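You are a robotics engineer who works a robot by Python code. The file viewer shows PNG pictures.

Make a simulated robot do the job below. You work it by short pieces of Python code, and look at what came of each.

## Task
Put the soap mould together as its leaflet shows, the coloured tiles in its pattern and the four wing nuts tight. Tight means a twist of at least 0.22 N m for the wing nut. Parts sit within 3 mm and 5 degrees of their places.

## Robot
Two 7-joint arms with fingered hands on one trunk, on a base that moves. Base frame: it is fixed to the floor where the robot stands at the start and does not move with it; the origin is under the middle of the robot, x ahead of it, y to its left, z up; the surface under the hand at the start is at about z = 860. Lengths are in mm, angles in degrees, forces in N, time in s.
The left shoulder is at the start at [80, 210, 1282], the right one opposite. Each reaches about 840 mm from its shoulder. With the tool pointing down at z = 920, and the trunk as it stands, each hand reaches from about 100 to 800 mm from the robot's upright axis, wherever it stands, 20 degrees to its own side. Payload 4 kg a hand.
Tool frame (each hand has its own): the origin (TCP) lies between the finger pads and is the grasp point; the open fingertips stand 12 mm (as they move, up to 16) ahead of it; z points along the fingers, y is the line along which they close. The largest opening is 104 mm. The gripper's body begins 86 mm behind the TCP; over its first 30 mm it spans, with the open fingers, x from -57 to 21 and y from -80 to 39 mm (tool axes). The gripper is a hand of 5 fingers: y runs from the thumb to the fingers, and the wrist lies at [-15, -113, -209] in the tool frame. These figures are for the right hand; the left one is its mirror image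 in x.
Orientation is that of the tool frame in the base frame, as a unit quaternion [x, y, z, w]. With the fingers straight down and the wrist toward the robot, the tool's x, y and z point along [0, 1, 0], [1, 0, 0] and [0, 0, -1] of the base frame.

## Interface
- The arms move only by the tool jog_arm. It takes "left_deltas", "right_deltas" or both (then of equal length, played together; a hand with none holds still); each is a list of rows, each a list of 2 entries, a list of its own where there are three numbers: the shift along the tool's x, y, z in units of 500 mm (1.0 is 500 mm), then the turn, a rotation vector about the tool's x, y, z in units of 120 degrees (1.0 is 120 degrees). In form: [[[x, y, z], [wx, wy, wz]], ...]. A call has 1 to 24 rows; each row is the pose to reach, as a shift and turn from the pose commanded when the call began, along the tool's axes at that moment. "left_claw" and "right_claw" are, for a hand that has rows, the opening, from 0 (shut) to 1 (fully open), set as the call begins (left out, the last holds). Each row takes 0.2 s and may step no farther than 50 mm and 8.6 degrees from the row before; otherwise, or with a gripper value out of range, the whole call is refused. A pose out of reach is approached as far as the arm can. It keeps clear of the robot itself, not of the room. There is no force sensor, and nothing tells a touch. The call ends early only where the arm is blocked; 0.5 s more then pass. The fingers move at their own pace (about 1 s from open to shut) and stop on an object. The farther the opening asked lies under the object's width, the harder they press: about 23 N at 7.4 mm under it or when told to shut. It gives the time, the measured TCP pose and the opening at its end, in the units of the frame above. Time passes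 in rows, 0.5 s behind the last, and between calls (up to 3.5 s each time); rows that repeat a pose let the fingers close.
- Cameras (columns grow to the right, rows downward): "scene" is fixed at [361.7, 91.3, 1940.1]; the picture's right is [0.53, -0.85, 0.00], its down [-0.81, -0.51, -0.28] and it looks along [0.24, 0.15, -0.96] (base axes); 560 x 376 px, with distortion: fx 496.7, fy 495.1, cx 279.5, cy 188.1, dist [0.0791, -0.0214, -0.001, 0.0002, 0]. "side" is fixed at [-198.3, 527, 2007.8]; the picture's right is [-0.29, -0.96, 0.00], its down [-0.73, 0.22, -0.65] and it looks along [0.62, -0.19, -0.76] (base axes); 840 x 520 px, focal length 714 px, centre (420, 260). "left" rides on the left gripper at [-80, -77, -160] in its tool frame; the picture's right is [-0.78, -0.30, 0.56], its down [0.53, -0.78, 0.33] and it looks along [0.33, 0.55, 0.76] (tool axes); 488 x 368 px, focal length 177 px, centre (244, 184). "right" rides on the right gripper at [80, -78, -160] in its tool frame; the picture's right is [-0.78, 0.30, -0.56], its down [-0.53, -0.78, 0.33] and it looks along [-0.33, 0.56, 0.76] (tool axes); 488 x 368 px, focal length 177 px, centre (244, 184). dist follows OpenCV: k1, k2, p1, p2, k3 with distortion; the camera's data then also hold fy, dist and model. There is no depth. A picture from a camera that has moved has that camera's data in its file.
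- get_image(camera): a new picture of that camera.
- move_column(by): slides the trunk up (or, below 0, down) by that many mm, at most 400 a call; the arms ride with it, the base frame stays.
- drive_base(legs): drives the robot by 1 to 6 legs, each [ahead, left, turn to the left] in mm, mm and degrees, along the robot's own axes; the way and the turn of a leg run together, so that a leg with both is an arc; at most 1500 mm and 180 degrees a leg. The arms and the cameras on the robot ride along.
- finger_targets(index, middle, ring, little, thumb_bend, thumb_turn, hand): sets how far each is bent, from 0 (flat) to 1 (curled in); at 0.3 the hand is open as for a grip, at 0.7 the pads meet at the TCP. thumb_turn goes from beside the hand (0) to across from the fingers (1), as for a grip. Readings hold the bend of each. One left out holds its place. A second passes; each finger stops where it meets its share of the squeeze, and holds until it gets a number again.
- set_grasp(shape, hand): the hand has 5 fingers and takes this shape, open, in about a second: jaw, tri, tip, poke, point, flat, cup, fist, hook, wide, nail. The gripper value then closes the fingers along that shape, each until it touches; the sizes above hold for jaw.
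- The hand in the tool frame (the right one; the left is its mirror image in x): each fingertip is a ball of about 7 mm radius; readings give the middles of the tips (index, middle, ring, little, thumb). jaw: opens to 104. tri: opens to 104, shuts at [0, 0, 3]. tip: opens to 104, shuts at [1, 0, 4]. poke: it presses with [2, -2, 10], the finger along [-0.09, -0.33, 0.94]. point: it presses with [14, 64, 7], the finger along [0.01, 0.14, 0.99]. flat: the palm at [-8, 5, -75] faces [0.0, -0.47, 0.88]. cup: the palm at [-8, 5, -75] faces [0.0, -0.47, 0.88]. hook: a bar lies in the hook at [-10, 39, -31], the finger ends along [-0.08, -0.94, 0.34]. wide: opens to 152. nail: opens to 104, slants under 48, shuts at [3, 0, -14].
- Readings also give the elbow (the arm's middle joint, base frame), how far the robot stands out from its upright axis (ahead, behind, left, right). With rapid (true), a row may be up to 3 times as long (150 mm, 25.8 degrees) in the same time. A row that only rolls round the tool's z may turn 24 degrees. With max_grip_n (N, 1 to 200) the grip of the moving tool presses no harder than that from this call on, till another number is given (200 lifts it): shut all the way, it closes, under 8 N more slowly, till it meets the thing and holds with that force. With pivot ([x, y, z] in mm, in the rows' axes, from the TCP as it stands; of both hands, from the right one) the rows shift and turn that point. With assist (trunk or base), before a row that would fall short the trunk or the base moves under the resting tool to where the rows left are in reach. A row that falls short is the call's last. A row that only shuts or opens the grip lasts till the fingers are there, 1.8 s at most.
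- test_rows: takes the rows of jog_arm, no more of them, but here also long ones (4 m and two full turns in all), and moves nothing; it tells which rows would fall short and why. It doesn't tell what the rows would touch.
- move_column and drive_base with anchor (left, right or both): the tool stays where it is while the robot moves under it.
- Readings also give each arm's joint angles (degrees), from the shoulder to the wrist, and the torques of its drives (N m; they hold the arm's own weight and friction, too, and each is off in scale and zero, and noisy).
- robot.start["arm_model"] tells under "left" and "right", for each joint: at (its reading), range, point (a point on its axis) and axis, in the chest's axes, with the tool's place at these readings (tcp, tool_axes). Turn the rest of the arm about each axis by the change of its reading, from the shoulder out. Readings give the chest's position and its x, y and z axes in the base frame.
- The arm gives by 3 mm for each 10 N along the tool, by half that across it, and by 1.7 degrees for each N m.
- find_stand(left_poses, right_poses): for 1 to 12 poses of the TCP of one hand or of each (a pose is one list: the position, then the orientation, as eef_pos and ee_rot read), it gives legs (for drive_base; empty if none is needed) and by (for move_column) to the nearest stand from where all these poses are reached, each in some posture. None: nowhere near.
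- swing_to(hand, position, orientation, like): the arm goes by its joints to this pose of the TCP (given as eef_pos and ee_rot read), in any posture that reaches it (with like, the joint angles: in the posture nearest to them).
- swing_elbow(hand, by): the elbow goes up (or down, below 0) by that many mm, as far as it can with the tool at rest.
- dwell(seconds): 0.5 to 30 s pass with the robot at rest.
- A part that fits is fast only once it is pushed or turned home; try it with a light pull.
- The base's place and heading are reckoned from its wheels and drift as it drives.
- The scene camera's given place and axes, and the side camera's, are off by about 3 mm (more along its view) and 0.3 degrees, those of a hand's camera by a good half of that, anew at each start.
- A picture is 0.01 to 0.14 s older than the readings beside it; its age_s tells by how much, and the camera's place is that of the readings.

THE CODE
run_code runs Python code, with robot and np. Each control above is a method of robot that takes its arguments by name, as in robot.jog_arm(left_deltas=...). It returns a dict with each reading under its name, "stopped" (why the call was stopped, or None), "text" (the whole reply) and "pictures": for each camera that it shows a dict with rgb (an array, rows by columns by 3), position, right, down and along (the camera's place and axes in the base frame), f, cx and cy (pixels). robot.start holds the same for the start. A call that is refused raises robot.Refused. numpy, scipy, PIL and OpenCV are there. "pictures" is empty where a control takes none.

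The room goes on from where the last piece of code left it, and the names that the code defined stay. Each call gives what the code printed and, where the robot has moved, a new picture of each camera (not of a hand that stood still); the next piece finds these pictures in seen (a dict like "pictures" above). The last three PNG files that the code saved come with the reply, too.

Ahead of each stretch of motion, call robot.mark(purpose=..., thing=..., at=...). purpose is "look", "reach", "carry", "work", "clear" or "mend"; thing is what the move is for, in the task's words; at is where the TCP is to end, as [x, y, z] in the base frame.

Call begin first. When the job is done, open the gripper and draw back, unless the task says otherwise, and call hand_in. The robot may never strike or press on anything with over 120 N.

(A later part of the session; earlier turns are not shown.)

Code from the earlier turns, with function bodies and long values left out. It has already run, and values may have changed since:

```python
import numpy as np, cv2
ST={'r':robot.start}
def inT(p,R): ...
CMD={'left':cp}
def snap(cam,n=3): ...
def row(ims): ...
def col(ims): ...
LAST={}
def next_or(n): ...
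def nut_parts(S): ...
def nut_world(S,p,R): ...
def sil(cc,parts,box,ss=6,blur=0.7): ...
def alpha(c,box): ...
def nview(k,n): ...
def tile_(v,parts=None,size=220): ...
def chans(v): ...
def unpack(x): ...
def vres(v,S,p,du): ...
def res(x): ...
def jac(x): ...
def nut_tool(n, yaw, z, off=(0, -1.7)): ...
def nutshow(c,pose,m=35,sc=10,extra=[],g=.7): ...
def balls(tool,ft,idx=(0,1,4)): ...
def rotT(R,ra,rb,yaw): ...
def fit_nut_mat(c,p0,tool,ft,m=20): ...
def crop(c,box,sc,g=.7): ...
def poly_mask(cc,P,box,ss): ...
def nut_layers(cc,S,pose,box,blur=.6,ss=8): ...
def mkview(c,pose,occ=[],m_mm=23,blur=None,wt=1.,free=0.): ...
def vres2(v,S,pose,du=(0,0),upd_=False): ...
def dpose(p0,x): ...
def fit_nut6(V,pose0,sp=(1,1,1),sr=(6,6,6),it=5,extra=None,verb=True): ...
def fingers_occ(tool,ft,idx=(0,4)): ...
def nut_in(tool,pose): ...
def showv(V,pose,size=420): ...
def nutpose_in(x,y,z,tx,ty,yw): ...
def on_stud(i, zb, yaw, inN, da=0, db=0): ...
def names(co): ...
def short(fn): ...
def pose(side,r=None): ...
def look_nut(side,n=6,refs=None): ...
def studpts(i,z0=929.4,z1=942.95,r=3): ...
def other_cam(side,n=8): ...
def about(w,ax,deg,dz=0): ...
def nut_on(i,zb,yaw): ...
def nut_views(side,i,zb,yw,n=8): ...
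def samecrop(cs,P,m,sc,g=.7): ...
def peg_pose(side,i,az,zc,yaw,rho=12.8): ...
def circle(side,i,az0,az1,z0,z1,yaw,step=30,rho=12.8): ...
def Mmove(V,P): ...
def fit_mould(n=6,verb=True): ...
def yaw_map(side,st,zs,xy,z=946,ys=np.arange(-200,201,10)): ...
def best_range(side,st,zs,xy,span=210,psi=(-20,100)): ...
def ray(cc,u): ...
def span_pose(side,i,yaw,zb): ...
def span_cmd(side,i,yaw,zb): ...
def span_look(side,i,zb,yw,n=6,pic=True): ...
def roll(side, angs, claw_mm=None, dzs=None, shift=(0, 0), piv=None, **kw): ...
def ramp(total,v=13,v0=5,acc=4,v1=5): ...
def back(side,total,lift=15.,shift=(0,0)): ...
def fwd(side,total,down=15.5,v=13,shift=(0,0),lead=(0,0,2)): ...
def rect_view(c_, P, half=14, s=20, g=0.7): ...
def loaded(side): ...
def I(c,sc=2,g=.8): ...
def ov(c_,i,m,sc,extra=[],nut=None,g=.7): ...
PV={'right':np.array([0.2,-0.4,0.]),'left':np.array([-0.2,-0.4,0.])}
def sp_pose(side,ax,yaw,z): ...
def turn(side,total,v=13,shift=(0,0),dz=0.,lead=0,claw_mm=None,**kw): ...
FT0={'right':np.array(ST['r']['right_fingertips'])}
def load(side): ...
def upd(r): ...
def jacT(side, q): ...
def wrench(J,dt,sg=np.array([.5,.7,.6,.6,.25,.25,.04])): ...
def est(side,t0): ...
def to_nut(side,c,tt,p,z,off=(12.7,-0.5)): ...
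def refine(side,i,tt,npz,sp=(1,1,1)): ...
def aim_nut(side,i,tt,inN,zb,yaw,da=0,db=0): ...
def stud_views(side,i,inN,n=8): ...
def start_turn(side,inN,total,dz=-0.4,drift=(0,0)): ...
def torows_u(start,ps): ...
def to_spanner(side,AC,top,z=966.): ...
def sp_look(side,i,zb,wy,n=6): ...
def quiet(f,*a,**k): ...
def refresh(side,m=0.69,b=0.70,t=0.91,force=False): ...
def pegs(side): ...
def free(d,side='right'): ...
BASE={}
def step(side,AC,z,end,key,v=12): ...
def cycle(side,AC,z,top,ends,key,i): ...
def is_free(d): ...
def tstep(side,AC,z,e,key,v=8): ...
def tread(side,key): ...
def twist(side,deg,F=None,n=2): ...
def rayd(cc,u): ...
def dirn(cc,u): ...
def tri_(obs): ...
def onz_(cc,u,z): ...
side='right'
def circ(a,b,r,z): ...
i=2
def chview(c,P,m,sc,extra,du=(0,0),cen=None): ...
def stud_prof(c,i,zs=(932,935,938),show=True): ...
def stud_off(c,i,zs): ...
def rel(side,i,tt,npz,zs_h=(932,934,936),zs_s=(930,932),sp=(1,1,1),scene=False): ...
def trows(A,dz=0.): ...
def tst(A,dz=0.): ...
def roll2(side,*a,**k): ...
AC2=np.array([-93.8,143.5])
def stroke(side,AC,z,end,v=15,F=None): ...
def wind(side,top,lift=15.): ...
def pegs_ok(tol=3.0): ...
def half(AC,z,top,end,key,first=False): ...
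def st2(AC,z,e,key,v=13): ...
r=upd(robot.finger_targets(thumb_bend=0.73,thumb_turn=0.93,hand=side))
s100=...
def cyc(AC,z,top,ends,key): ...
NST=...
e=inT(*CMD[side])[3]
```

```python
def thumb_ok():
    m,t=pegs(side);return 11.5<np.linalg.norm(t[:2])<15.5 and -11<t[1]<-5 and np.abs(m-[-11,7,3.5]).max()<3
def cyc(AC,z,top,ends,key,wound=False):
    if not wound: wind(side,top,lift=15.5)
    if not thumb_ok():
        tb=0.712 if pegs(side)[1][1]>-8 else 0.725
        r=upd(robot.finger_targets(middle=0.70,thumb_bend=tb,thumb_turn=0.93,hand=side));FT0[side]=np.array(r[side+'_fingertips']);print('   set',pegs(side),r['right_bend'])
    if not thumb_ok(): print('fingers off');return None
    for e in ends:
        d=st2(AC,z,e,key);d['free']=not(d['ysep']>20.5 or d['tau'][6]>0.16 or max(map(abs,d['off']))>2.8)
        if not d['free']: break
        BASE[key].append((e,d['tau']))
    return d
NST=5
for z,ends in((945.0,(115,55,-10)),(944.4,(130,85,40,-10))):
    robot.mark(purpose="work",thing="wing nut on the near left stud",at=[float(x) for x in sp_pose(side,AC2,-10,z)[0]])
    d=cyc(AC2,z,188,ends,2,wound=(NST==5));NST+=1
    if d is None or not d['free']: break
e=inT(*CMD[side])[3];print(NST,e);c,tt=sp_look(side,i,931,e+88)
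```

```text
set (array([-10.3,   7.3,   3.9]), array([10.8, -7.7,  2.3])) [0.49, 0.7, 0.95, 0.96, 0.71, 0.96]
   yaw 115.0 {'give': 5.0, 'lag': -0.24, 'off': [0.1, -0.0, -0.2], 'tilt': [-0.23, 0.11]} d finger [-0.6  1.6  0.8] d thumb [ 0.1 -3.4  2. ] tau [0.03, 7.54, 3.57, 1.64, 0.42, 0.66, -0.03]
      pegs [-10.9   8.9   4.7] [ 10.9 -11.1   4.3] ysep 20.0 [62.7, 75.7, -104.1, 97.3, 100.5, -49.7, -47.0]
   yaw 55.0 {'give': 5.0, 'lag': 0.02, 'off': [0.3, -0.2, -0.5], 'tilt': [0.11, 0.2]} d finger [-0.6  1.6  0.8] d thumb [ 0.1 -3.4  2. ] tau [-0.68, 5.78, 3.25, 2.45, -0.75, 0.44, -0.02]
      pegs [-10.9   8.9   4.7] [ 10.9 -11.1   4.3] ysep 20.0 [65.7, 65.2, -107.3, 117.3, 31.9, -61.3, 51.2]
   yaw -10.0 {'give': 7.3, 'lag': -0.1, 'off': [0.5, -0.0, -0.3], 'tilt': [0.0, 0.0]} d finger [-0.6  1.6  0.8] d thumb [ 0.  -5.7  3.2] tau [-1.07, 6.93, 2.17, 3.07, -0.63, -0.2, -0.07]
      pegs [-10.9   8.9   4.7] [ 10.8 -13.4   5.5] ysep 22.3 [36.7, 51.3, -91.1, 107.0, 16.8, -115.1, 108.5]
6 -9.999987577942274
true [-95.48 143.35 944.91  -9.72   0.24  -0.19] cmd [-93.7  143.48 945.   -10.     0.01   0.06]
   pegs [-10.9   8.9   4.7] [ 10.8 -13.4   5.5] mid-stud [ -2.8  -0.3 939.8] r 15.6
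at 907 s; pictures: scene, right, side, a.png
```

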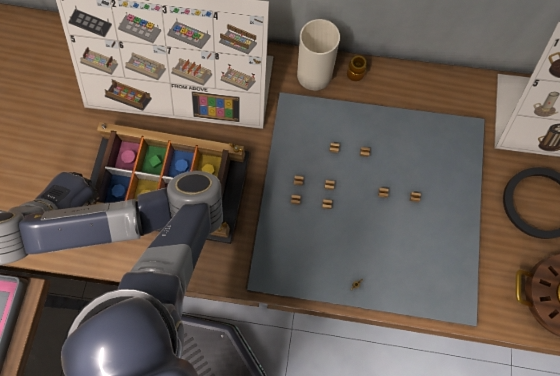

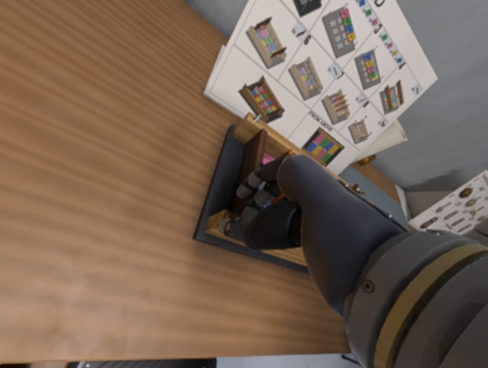

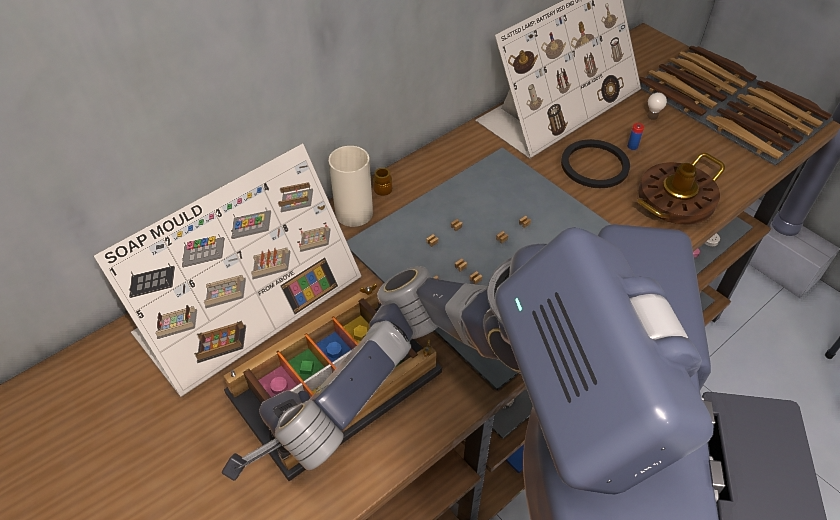

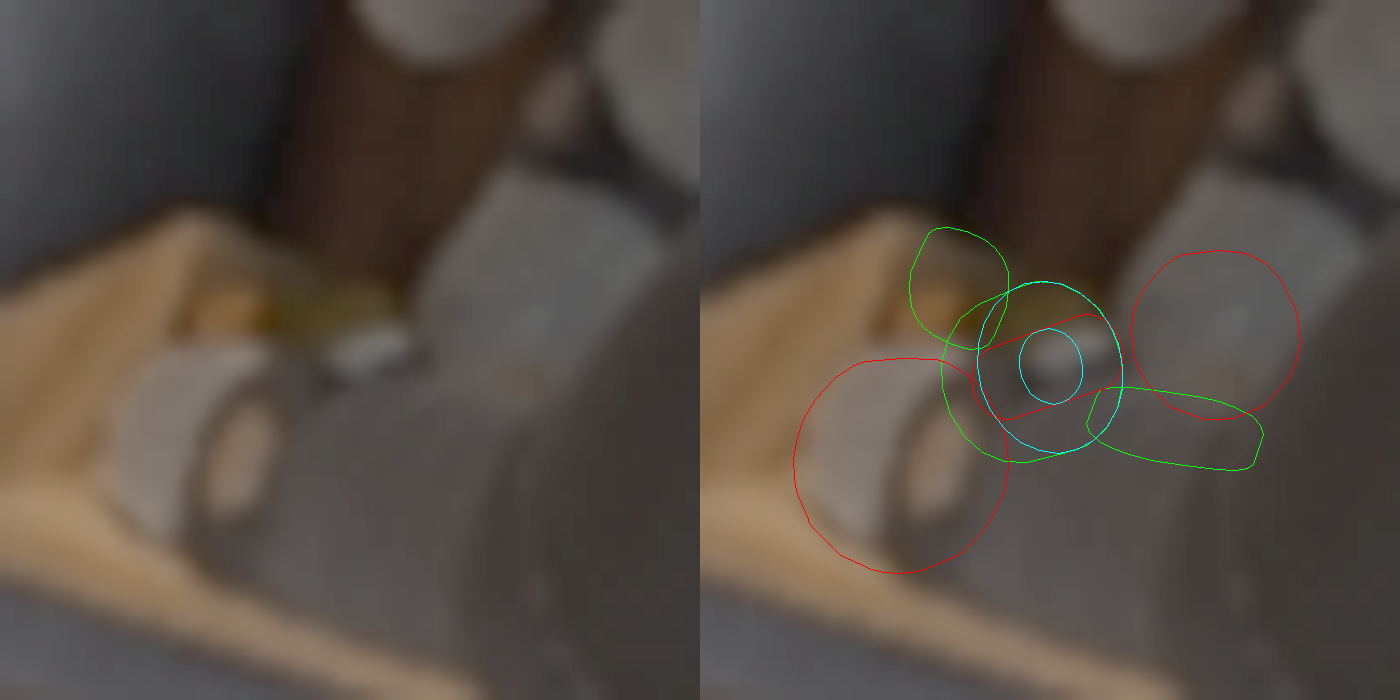

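```python
def cyc(AC,z,top,ends,key,wound=False,lim=23):
    if not wound: wind(side,top,lift=15.5)
    if not thumb_ok():
        tb=0.712 if pegs(side)[1][1]>-8 else 0.722
        r=upd(robot.finger_targets(middle=0.70,thumb_bend=tb,thumb_turn=0.93,hand=side));FT0[side]=np.array(r[side+'_fingertips']);print('   set',pegs(side),r['right_bend'])
    if not thumb_ok(): print('fingers off');return None
    for e in ends:
        d=st2(AC,z,e,key);d['free']=not(d['ysep']>lim or d['tau'][6]>0.14 or max(map(abs,d['off']))>2.8)
        if not d['free']: break
        BASE[key].append((e,d['tau']))
        if 80<=e<=105: LAST['s100']=snap('side',12)
    return d
robot.mark(purpose="work",thing="wing nut on the near left stud",at=[float(x) for x in sp_pose(side,AC2,-10,944.4)[0]])
d=cyc(AC2,944.4,205,(135,90,40,-10),2);NST=7
e=inT(*CMD[side])[3];print(NST,e);c,tt=sp_look(side,i,930.5,e+90)
if 's100' in LAST: ov(LAST['s100'],i,14,16,nut=nut_on(i,930.8,185)).save('b.png')
```

```text
wound 20 [-9.6  7.2  4.9] [12.1 -9.5  4.7] [30.8, 80.3, -99.5, 65.8, 114.4, -100.1, -127.2] 910.6
   yaw 135.0 {'give': 7.2, 'lag': -0.1, 'off': [0.4, 0.5, -0.6], 'tilt': [-0.23, -0.04]} d finger [-0.6  2.9  0. ] d thumb [-1.3 -4.3  0.6] tau [0.09, 9.33, 3.64, 0.3, 0.42, 0.3, -0.07]
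      pegs [-10.2  10.1   4.9] [ 10.8 -13.8   5.3] ysep 23.9 [56.3, 76.6, -102.5, 88.0, 112.6, -61.0, -71.4]
7 135.00003496025866
true [-95.04 143.96 945.23 135.    -0.13   0.05] cmd [-93.87 143.59 944.4  135.     0.01   0.06]
   pegs [-10.2  10.1   4.9] [ 10.8 -13.8   5.3] mid-stud [  1.   -1.5 940.1] r 15.9
at 913 s; pictures: scene, right, side, a.png
```

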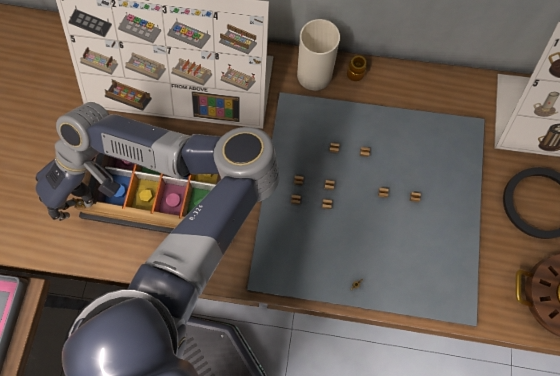

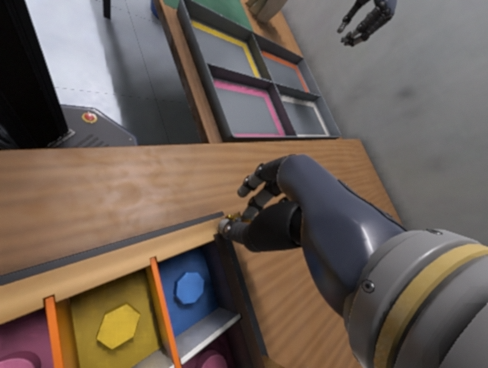

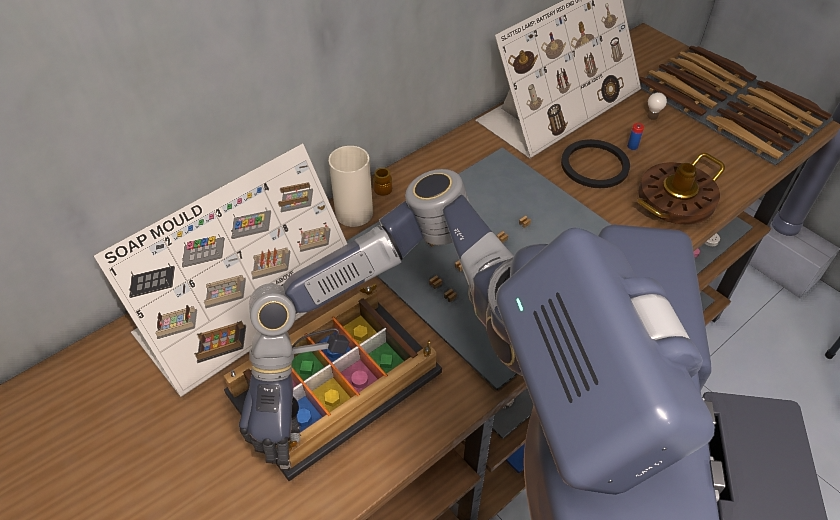

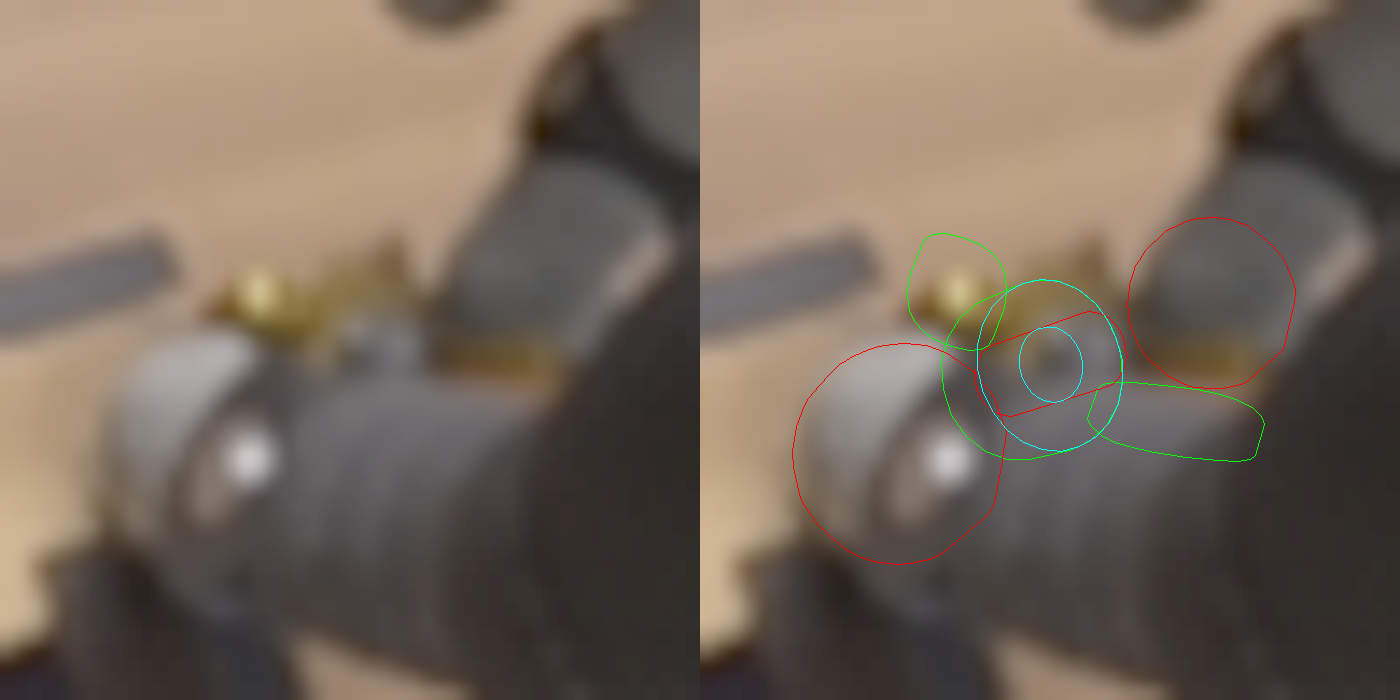

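```python
BASE[2].append((135,d['tau']));CC=[]
for e in (112,88,58,25,-10):
    d=st2(AC2,944.4,e,2);d['free']=not(d['ysep']>27 or d['tau'][6]>0.13 or max(map(abs,d['off']))>2.8)
    CC.append((look_nut(side)[0],e))
    if e==88: LAST['s100']=snap('side',12)
    if not d['free']: break
    BASE[2].append((e,d['tau']))
row([nutshow(k,nut_on(i,930.5,e_+108),m=16,sc=9,extra=[studpts(i)],g=.6) for k,e_ in CC[:3]]).save('a.png')
if len(CC)>3: row([nutshow(k,nut_on(i,930.5,e_+108),m=16,sc=9,extra=[studpts(i)],g=.6) for k,e_ in CC[3:]]).save('c.png')
if 's100' in LAST: ov(LAST['s100'],i,14,16,nut=nut_on(i,930.8,196)).save('b.png')
```

```text
yaw 112.0 {'give': 8.4, 'lag': 0.04, 'off': [0.8, 0.6, -0.6], 'tilt': [0.23, -0.23]} d finger [-0.8  4.4  0. ] d thumb [-2.2 -4.   0.1] tau [0.31, 8.2, 3.85, 0.74, 0.24, 0.57, -0.14]
      pegs [-10.4  11.6   4.9] [  9.9 -13.5   4.8] ysep 25.1 [62.1, 79.2, -108.1, 98.4, 101.6, -43.9, -43.8]
true [-94.06 143.95 944.54 112.13   0.18  -0.14] cmd [-93.84 143.59 944.4  112.     0.01   0.06]
   yaw 88.0 {'give': 12.0, 'lag': -0.07, 'off': [-0.1, 1.1, -0.0], 'tilt': [0.2, -0.16]} d finger [-0.4  5.3  0.9] d thumb [-1.1 -6.7 -0.7] tau [-0.01, 7.28, 2.93, 0.46, -0.19, 0.36, -0.11]
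      pegs [-10.   12.5   5.8] [ 11.  -16.2   4. ] ysep 28.7 [62.8, 84.9, -115.1, 108.4, 72.1, -31.3, 6.4]
true [-96.08 144.56 945.93  87.84   0.36  -0.22] cmd [-93.8  143.6  944.4   88.     0.01   0.06]
at 915 s; pictures: scene, right, side, a.png, b.png
```

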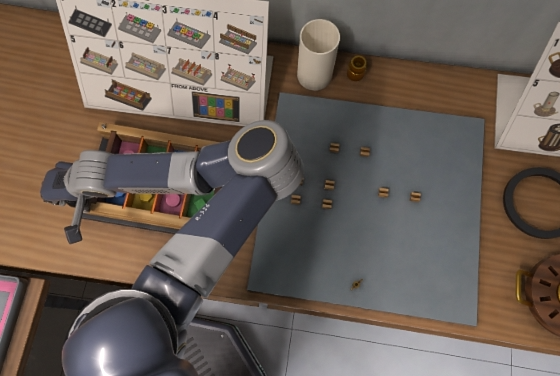

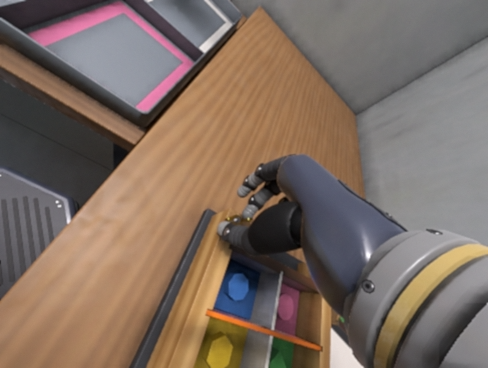

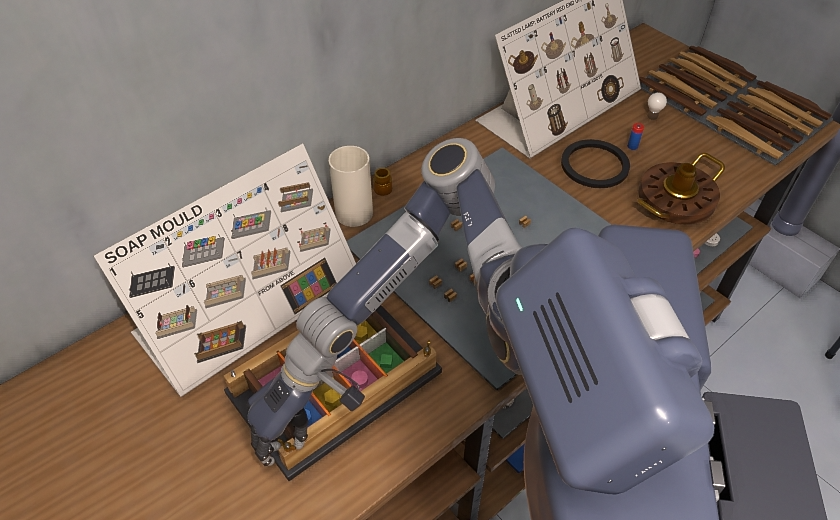

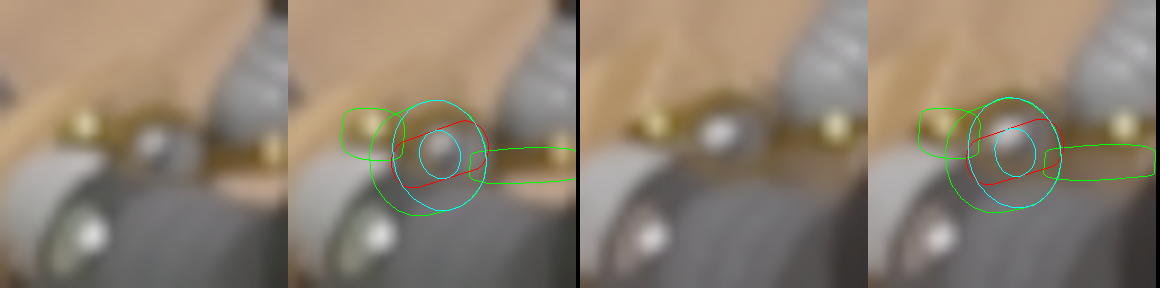

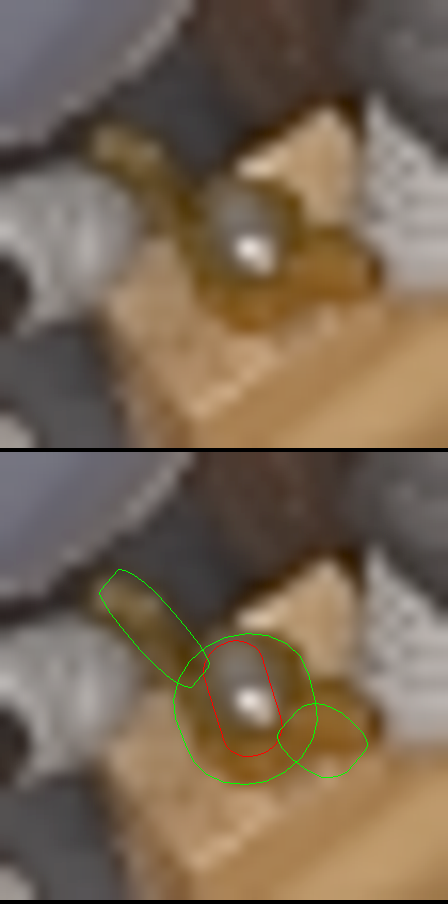

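```python
def st2(AC,z,e,key,v=13,F=None):
    d=stroke(side,AC,z,e,v=v,F=F);m,t=pegs(side);r=ST['r'];tau=np.array(r[side+'_joint torques']);print('      pegs',m,t,'ysep',round(m[1]-t[1],1),r['right_bend'],r['right_joint angles'])
    d.update(ysep=m[1]-t[1],tau=tau,end=e);return d
BASE[2].append((88,d['tau']))
e=70;d=st2(AC2,944.4,e,2,v=7,F=5)
c,tt=sp_look(side,i,930.5,e+105)
ov(snap('side',12),i,14,16,nut=nut_on(i,930.8,e+105)).save('b.png')
```

```text
yaw 70.0 {'give': 16.6, 'lag': 0.17, 'off': [0.2, 0.6, -0.2], 'tilt': [-0.19, -0.17]} d finger [-0.4  8.3  1.1] d thumb [-1.1 -8.3  0.1] tau [-0.05, 6.87, 3.06, 1.53, -0.23, 0.24, -0.12]
      pegs [-10.   15.5   6. ] [ 11.  -17.8   4.8] ysep 33.3 [0.49, 0.63, 0.95, 0.96, 0.66, 0.95] [65.3, 75.7, -111.6, 113.8, 46.0, -44.9, 36.9]
true [-95.98 143.9  945.69  70.1    0.2   -0.11] cmd [-93.77 143.59 944.4   70.     0.01   0.06]
   pegs [-10.   15.5   6. ] [ 11.  -17.8   4.8] mid-stud [ -1.9  -0.9 940.3] r 19.7
at 917 s; pictures: scene, right, side, a.png, b.png
```

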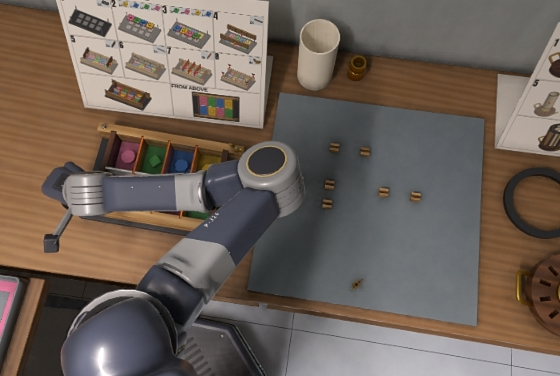

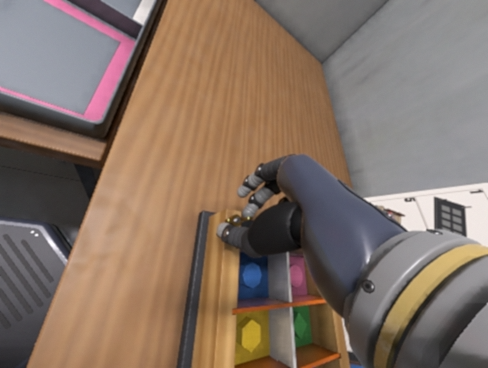

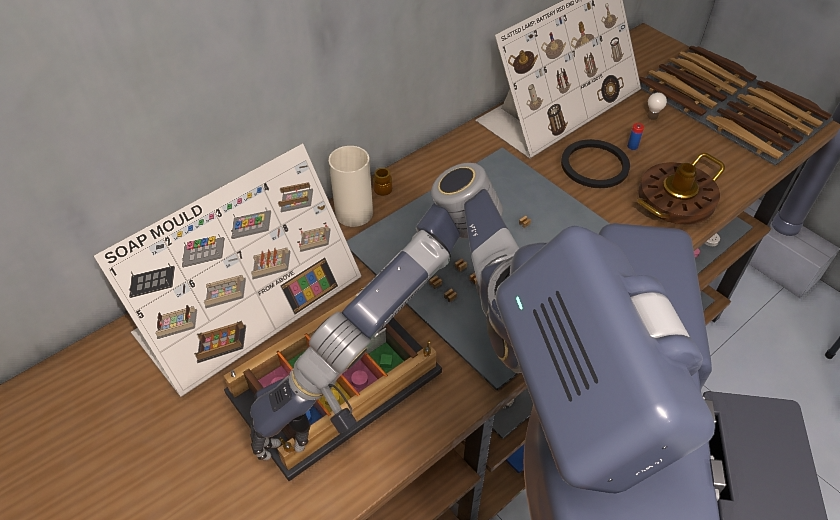

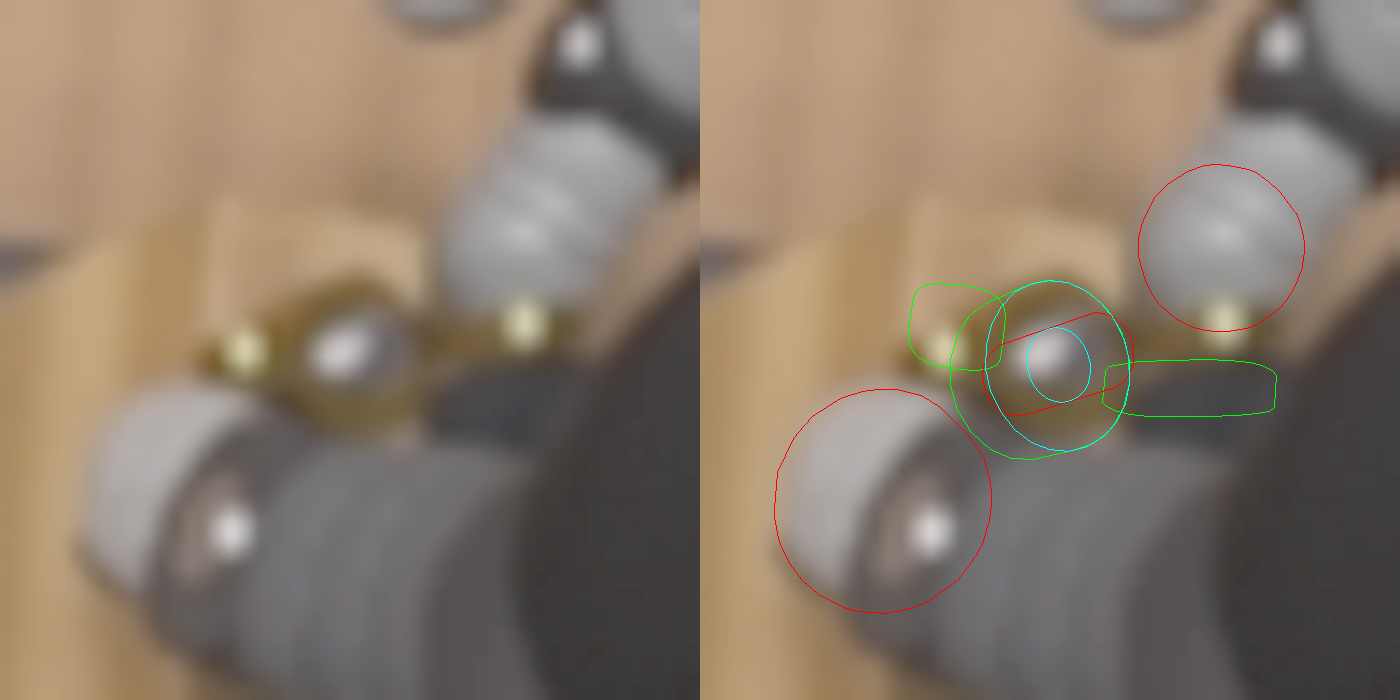

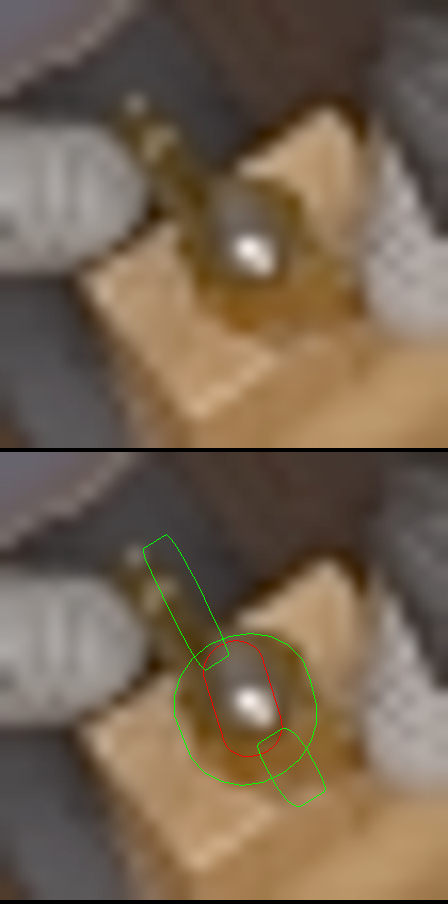

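```python
r=upd(robot.finger_targets(middle=0.70,thumb_bend=0.715,thumb_turn=0.93,hand=side));print(pegs(side),r['right_bend'],r['right_joint torques'])
c,tt=sp_look(side,i,930.5,e+92)
ov(snap('side',12),i,14,16,nut=nut_on(i,930.8,e+92)).save('b.png')
```

```text
(array([-11. ,  10.7,   5.9]), array([ 10.3, -11. ,   5.2])) [0.49, 0.66, 0.95, 0.96, 0.72, 0.96] [-0.86, 6.96, 3.46, 1.85, -0.26, 0.87, -0.04]
true [-95.73 143.44 945.76  70.18   0.16  -0.26] cmd [-93.77 143.59 944.4   70.     0.01   0.06]
   pegs [-11.   10.7   5.9] [ 10.3 -11.    5.2] mid-stud [ -0.5  -0.8 940.2] r 15.2
at 918 s; pictures: scene, right, side, a.png, b.png
```

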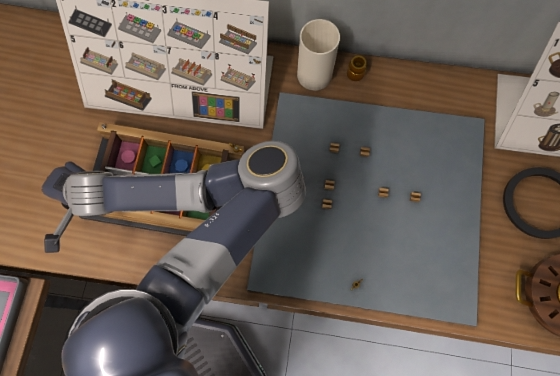

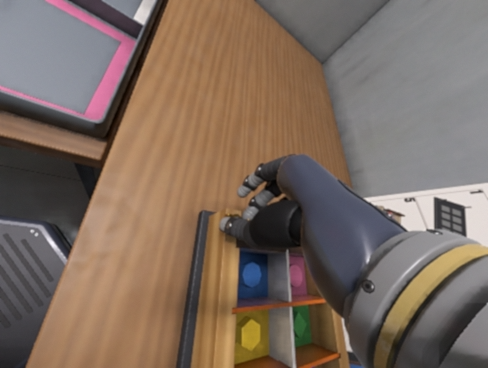

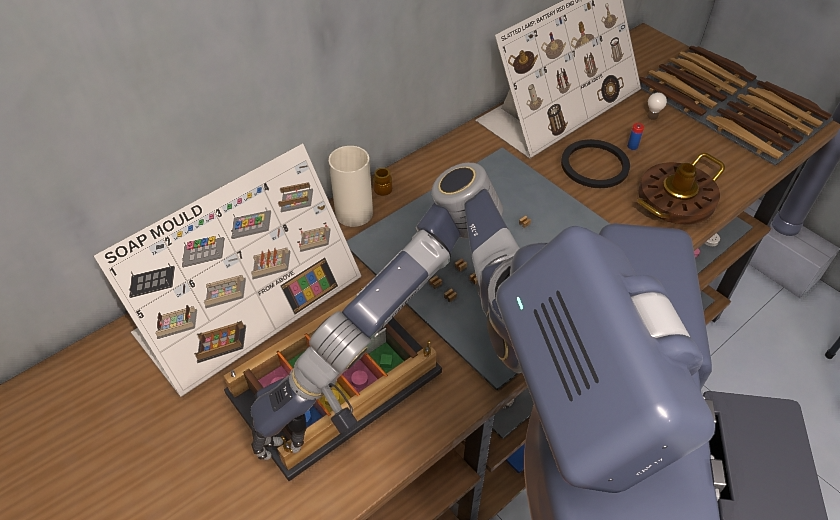

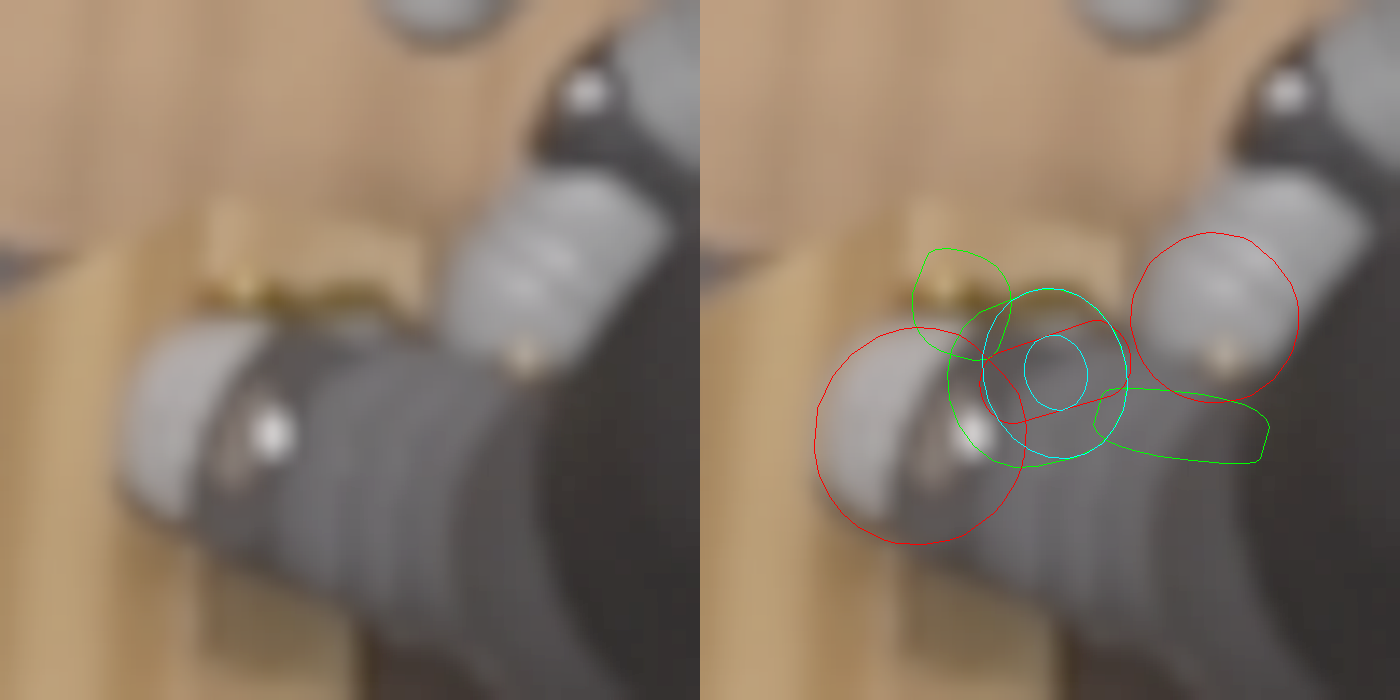

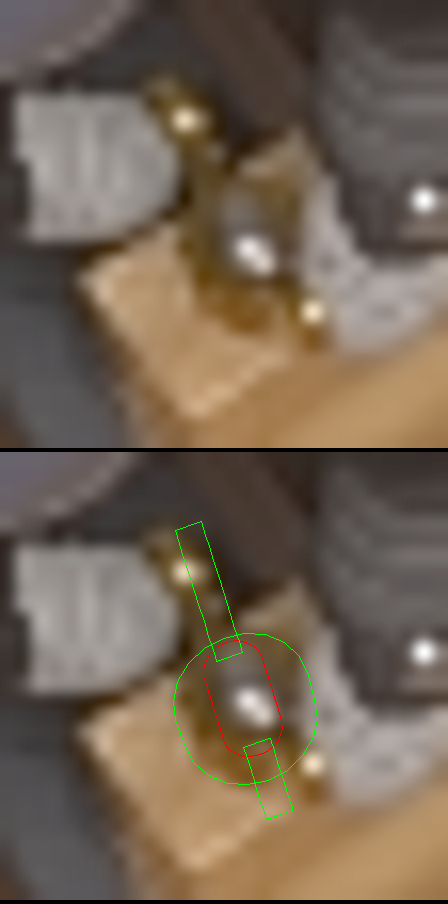

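```python
CC=[]
for e in (50,30,10,-10):
    d=st2(AC2,944.4,e,2,v=8,F=12);d['free']=not(d['ysep']>25 or d['tau'][6]>0.12 or max(map(abs,d['off']))>2.8 or pegs(side)[1][0]>14)
    CC.append((look_nut(side)[0],e))
    if not d['free']: break
    BASE[2].append((e,d['tau']))
col([nutshow(k,nut_on(i,930.5,e_+100),m=16,sc=9,extra=[studpts(i)],g=.6) for k,e_ in CC]).save('a.png')
```

```text
yaw 50.0 {'give': 4.4, 'lag': 0.06, 'off': [0.3, -0.5, -0.7], 'tilt': [-0.04, 0.16]} d finger [-2.4  3.6  1.2] d thumb [-1.8 -0.8 -0.5] tau [-0.26, 6.73, 3.12, 2.11, -0.88, 0.69, -0.05]
      pegs [-12.   10.8   6.1] [ 10.3 -10.3   4.2] ysep 21.1 [0.5, 0.66, 0.95, 0.96, 0.72, 0.97] [63.5, 66.3, -108.7, 117.7, 28.9, -64.2, 59.8]
true [-96.23 142.72 945.11  49.91   0.07  -0.02] cmd [-93.74 143.58 944.4   50.     0.01   0.06]
   yaw 30.0 {'give': 3.6, 'lag': -0.22, 'off': [0.4, -0.7, 0.3], 'tilt': [0.0, 0.0]} d finger [-3.5  3.  -0.4] d thumb [-2.7 -0.6 -1.3] tau [-0.38, 6.47, 3.23, 2.38, -1.66, 0.23, 0.03]
      pegs [-13.1  10.2   4.5] [  9.4 -10.1   3.4] ysep 20.3 [0.5, 0.67, 0.95, 0.96, 0.69, 0.97] [56.3, 59.1, -104.8, 117.5, 19.9, -84.0, 78.0]
true [-96.11 142.59 945.76  29.72   0.01   0.21] cmd [-93.71 143.55 944.4   30.     0.01   0.06]
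   yaw 10.0 {'give': 2.3, 'lag': 0.04, 'off': [1.1, 0.2, -0.4], 'tilt': [-0.02, -0.16]} d finger [-2.9 -0.2 -1.2] d thumb [-1.6 -2.5 -0.7] tau [-0.5, 6.1, 1.86, 3.37, -0.75, -0.17, -0.06]
      pegs [-12.5   7.    3.7] [ 10.5 -12.    4. ] ysep 19.0 [0.5, 0.7, 0.95, 0.96, 0.69, 0.96] [46.9, 53.2, -98.6, 113.5, 15.7, -101.3, 92.7]
true [-93.57 142.35 943.11  10.28  -0.1   -0.17] cmd [-93.7  143.52 944.4   10.     0.01   0.06]
   yaw -10.0 {'give': -7.5, 'lag': 0.06, 'off': [-1.2, 1.2, -1.7], 'tilt': [0.16, -0.3]} d finger [-2.5 -1.  -0.8] d thumb [-1.   6.5 -2.7] tau [0.42, 7.19, 2.2, 2.05, -1.57, -0.26, 0.06]
      pegs [-12.1   6.2   4.1] [11.1 -3.   2. ] ysep 9.2 [0.5, 0.7, 0.95, 0.96, 0.74, 0.96] [36.6, 49.5, -90.4, 106.7, 14.6, -115.3, 107.1]
true [-97.45 143.24 944.16  -9.62   0.23  -0.18] cmd [-93.7  143.48 944.4  -10.     0.01   0.06]
at 922 s; pictures: scene, right, side, a.png
```

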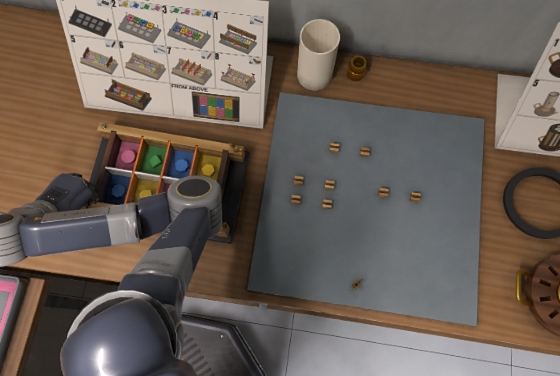

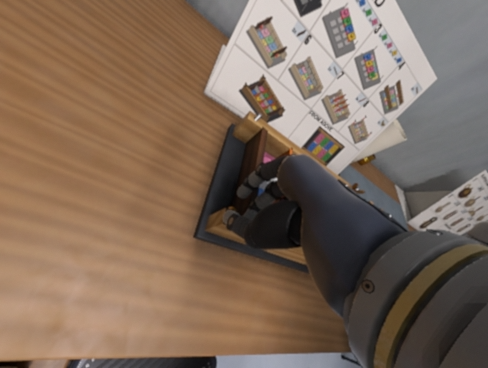

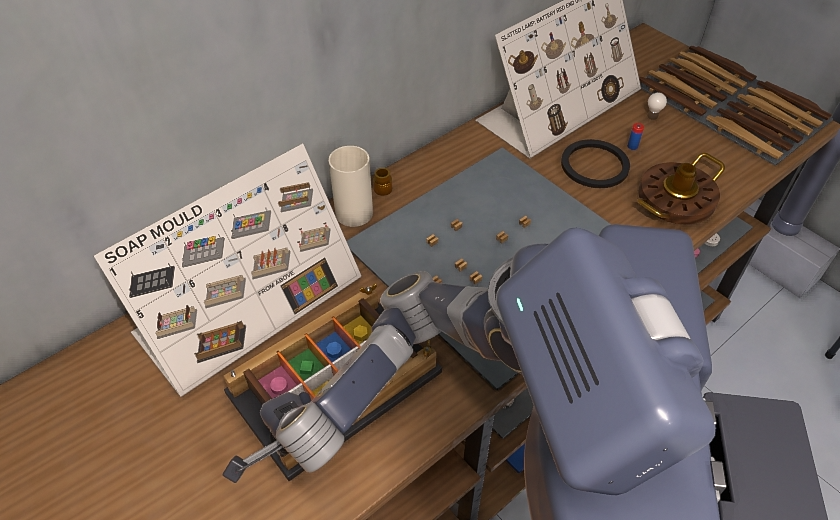

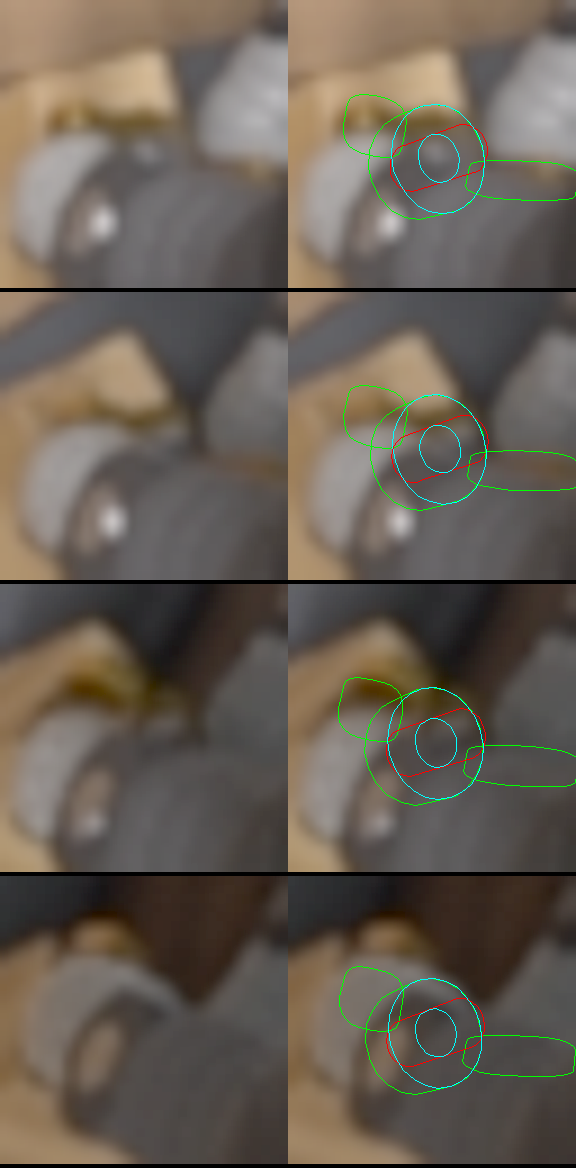

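```python
robot.mark(purpose="work",thing="wing nut on the near left stud",at=[float(x) for x in sp_pose(side,AC2,60,943.2)[0]])
wind(side,178,lift=16)
if not thumb_ok():
    r=upd(robot.finger_targets(middle=0.70,thumb_bend=0.712,thumb_turn=0.935,hand=side));FT0[side]=np.array(r[side+'_fingertips']);print('   set',pegs(side),r['right_bend'])
CC=[]
if thumb_ok():
    for e in (135,112,90,70):
        d=st2(AC2,943.4,e,2,v=10,F=8);d['free']=not(d['ysep']>24 or d['tau'][6]>0.10 or max(map(abs,d['off']))>2.8 or pegs(side)[1][0]>14)
        CC.append((look_nut(side)[0],e))
        if not d['free']: break
    col([nutshow(k,nut_on(i,930,e_+100),m=16,sc=9,extra=[studpts(i)],g=.6) for k,e_ in CC]).save('a.png')
    ov(snap('side',12),i,14,16,nut=nut_on(i,930.5,e+100)).save('b.png')
```

```text
wound 20 [-12.1   4.7   3.2] [ 8.9 -7.2  3. ] [40.8, 77.3, -96.1, 72.4, 115.5, -89.6, -106.0] 924.9
   set (array([-11. ,   6.7,   3.2]), array([ 8.9, -7.2,  3. ])) [0.5, 0.7, 0.95, 0.96, 0.71, 0.97]
at 926 s; pictures: scene, right, side
```

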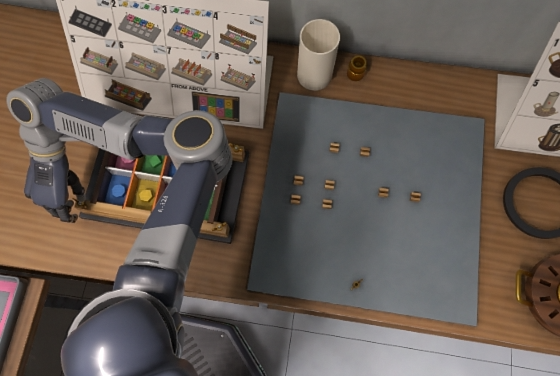

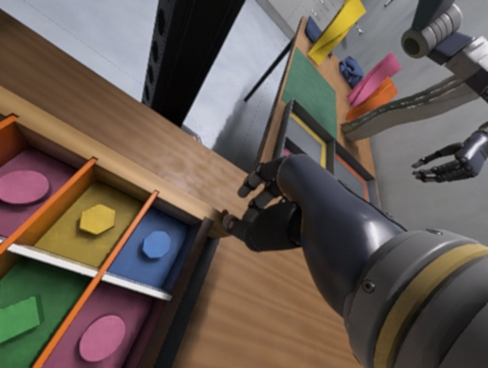

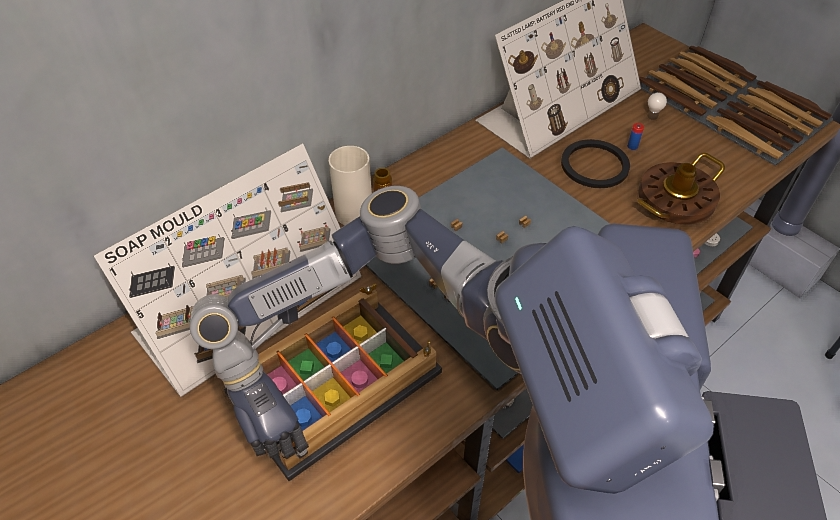

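```python
PV['right']=np.array([-0.7,-0.4,0.]);CC=[]
for e in (135,112,90,70):
    d=st2(AC2,943.4,e,2,v=10,F=8);d['free']=not(d['ysep']>24 or d['tau'][6]>0.10 or max(map(abs,d['off']))>2.8 or pegs(side)[1][0]>14)
    CC.append((look_nut(side)[0],e))
    if not d['free']: break
col([nutshow(k,nut_on(i,930,e_+100),m=16,sc=9,extra=[studpts(i)],g=.6) for k,e_ in CC]).save('a.png')
ov(snap('side',12),i,14,16,nut=nut_on(i,930.5,e+100)).save('b.png')
```

```text
yaw 135.0 {'give': 0.6, 'lag': 0.15, 'off': [0.9, -0.2, -1.3], 'tilt': [-0.16, 0.2]} d finger [ 0.2 -0.1  0.7] d thumb [ 2.4 -0.7  0.3] tau [-0.39, 7.52, 3.2, 1.74, 0.97, 0.04, -0.01]
      pegs [-10.8   6.6   3.9] [11.3 -7.9  3.3] ysep 14.5 [0.5, 0.7, 0.95, 0.96, 0.7, 0.96] [57.0, 73.9, -100.0, 88.2, 109.4, -63.4, -70.6]
true [-95.09 143.28 944.37 135.08  -0.13   0.19] cmd [-94.57 143.31 943.4  135.     0.01   0.06]
   yaw 112.0 {'give': 0.6, 'lag': -0.07, 'off': [1.2, -0.3, -1.1], 'tilt': [-0.12, -0.23]} d finger [ 0.4 -0.1  1.1] d thumb [ 2.4 -0.7  0.3] tau [-0.41, 7.81, 3.29, 1.42, 0.48, 0.56, -0.02]
      pegs [-10.6   6.6   4.3] [11.3 -7.9  3.3] ysep 14.5 [0.5, 0.69, 0.95, 0.96, 0.7, 0.96] [63.3, 75.9, -105.1, 98.5, 98.3, -47.6, -43.1]
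true [-94.05 143.46 943.5  112.23  -0.02  -0.03] cmd [-94.6  143.61 943.4  112.     0.01   0.06]
   yaw 90.0 {'give': 0.6, 'lag': 0.04, 'off': [1.5, -0.5, -0.9], 'tilt': [-0.2, 0.16]} d finger [ 0.4 -0.1  1.1] d thumb [ 2.4 -0.7  0.3] tau [-0.62, 7.89, 3.79, 1.63, 0.0, 0.87, -0.02]
      pegs [-10.6   6.6   4.3] [11.3 -7.9  3.3] ysep 14.5 [0.5, 0.69, 0.95, 0.96, 0.7, 0.96] [65.6, 78.8, -110.8, 107.5, 74.3, -36.8, -2.6]
true [-96.58 143.59 945.47  90.05  -0.02   0.15] cmd [-94.5  143.9  943.4   90.     0.01   0.06]
   yaw 70.0 {'give': 0.6, 'lag': -0.29, 'off': [1.7, 0.4, 0.3], 'tilt': [0.04, 0.11]} d finger [ 0.4 -0.1  1.1] d thumb [ 2.4 -0.7  0.3] tau [0.09, 6.54, 3.26, 2.07, -0.65, 0.66, -0.02]
      pegs [-10.6   6.6   4.3] [11.3 -7.9  3.3] ysep 14.5 [0.5, 0.69, 0.95, 0.96, 0.7, 0.96] [67.5, 70.2, -108.6, 114.0, 45.4, -48.9, 32.1]
true [-96.03 144.04 945.23  69.7    0.23   0.09] cmd [-94.32 144.12 943.4   70.     0.01   0.06]
at 931 s; pictures: scene, right, side, a.png, b.png
```

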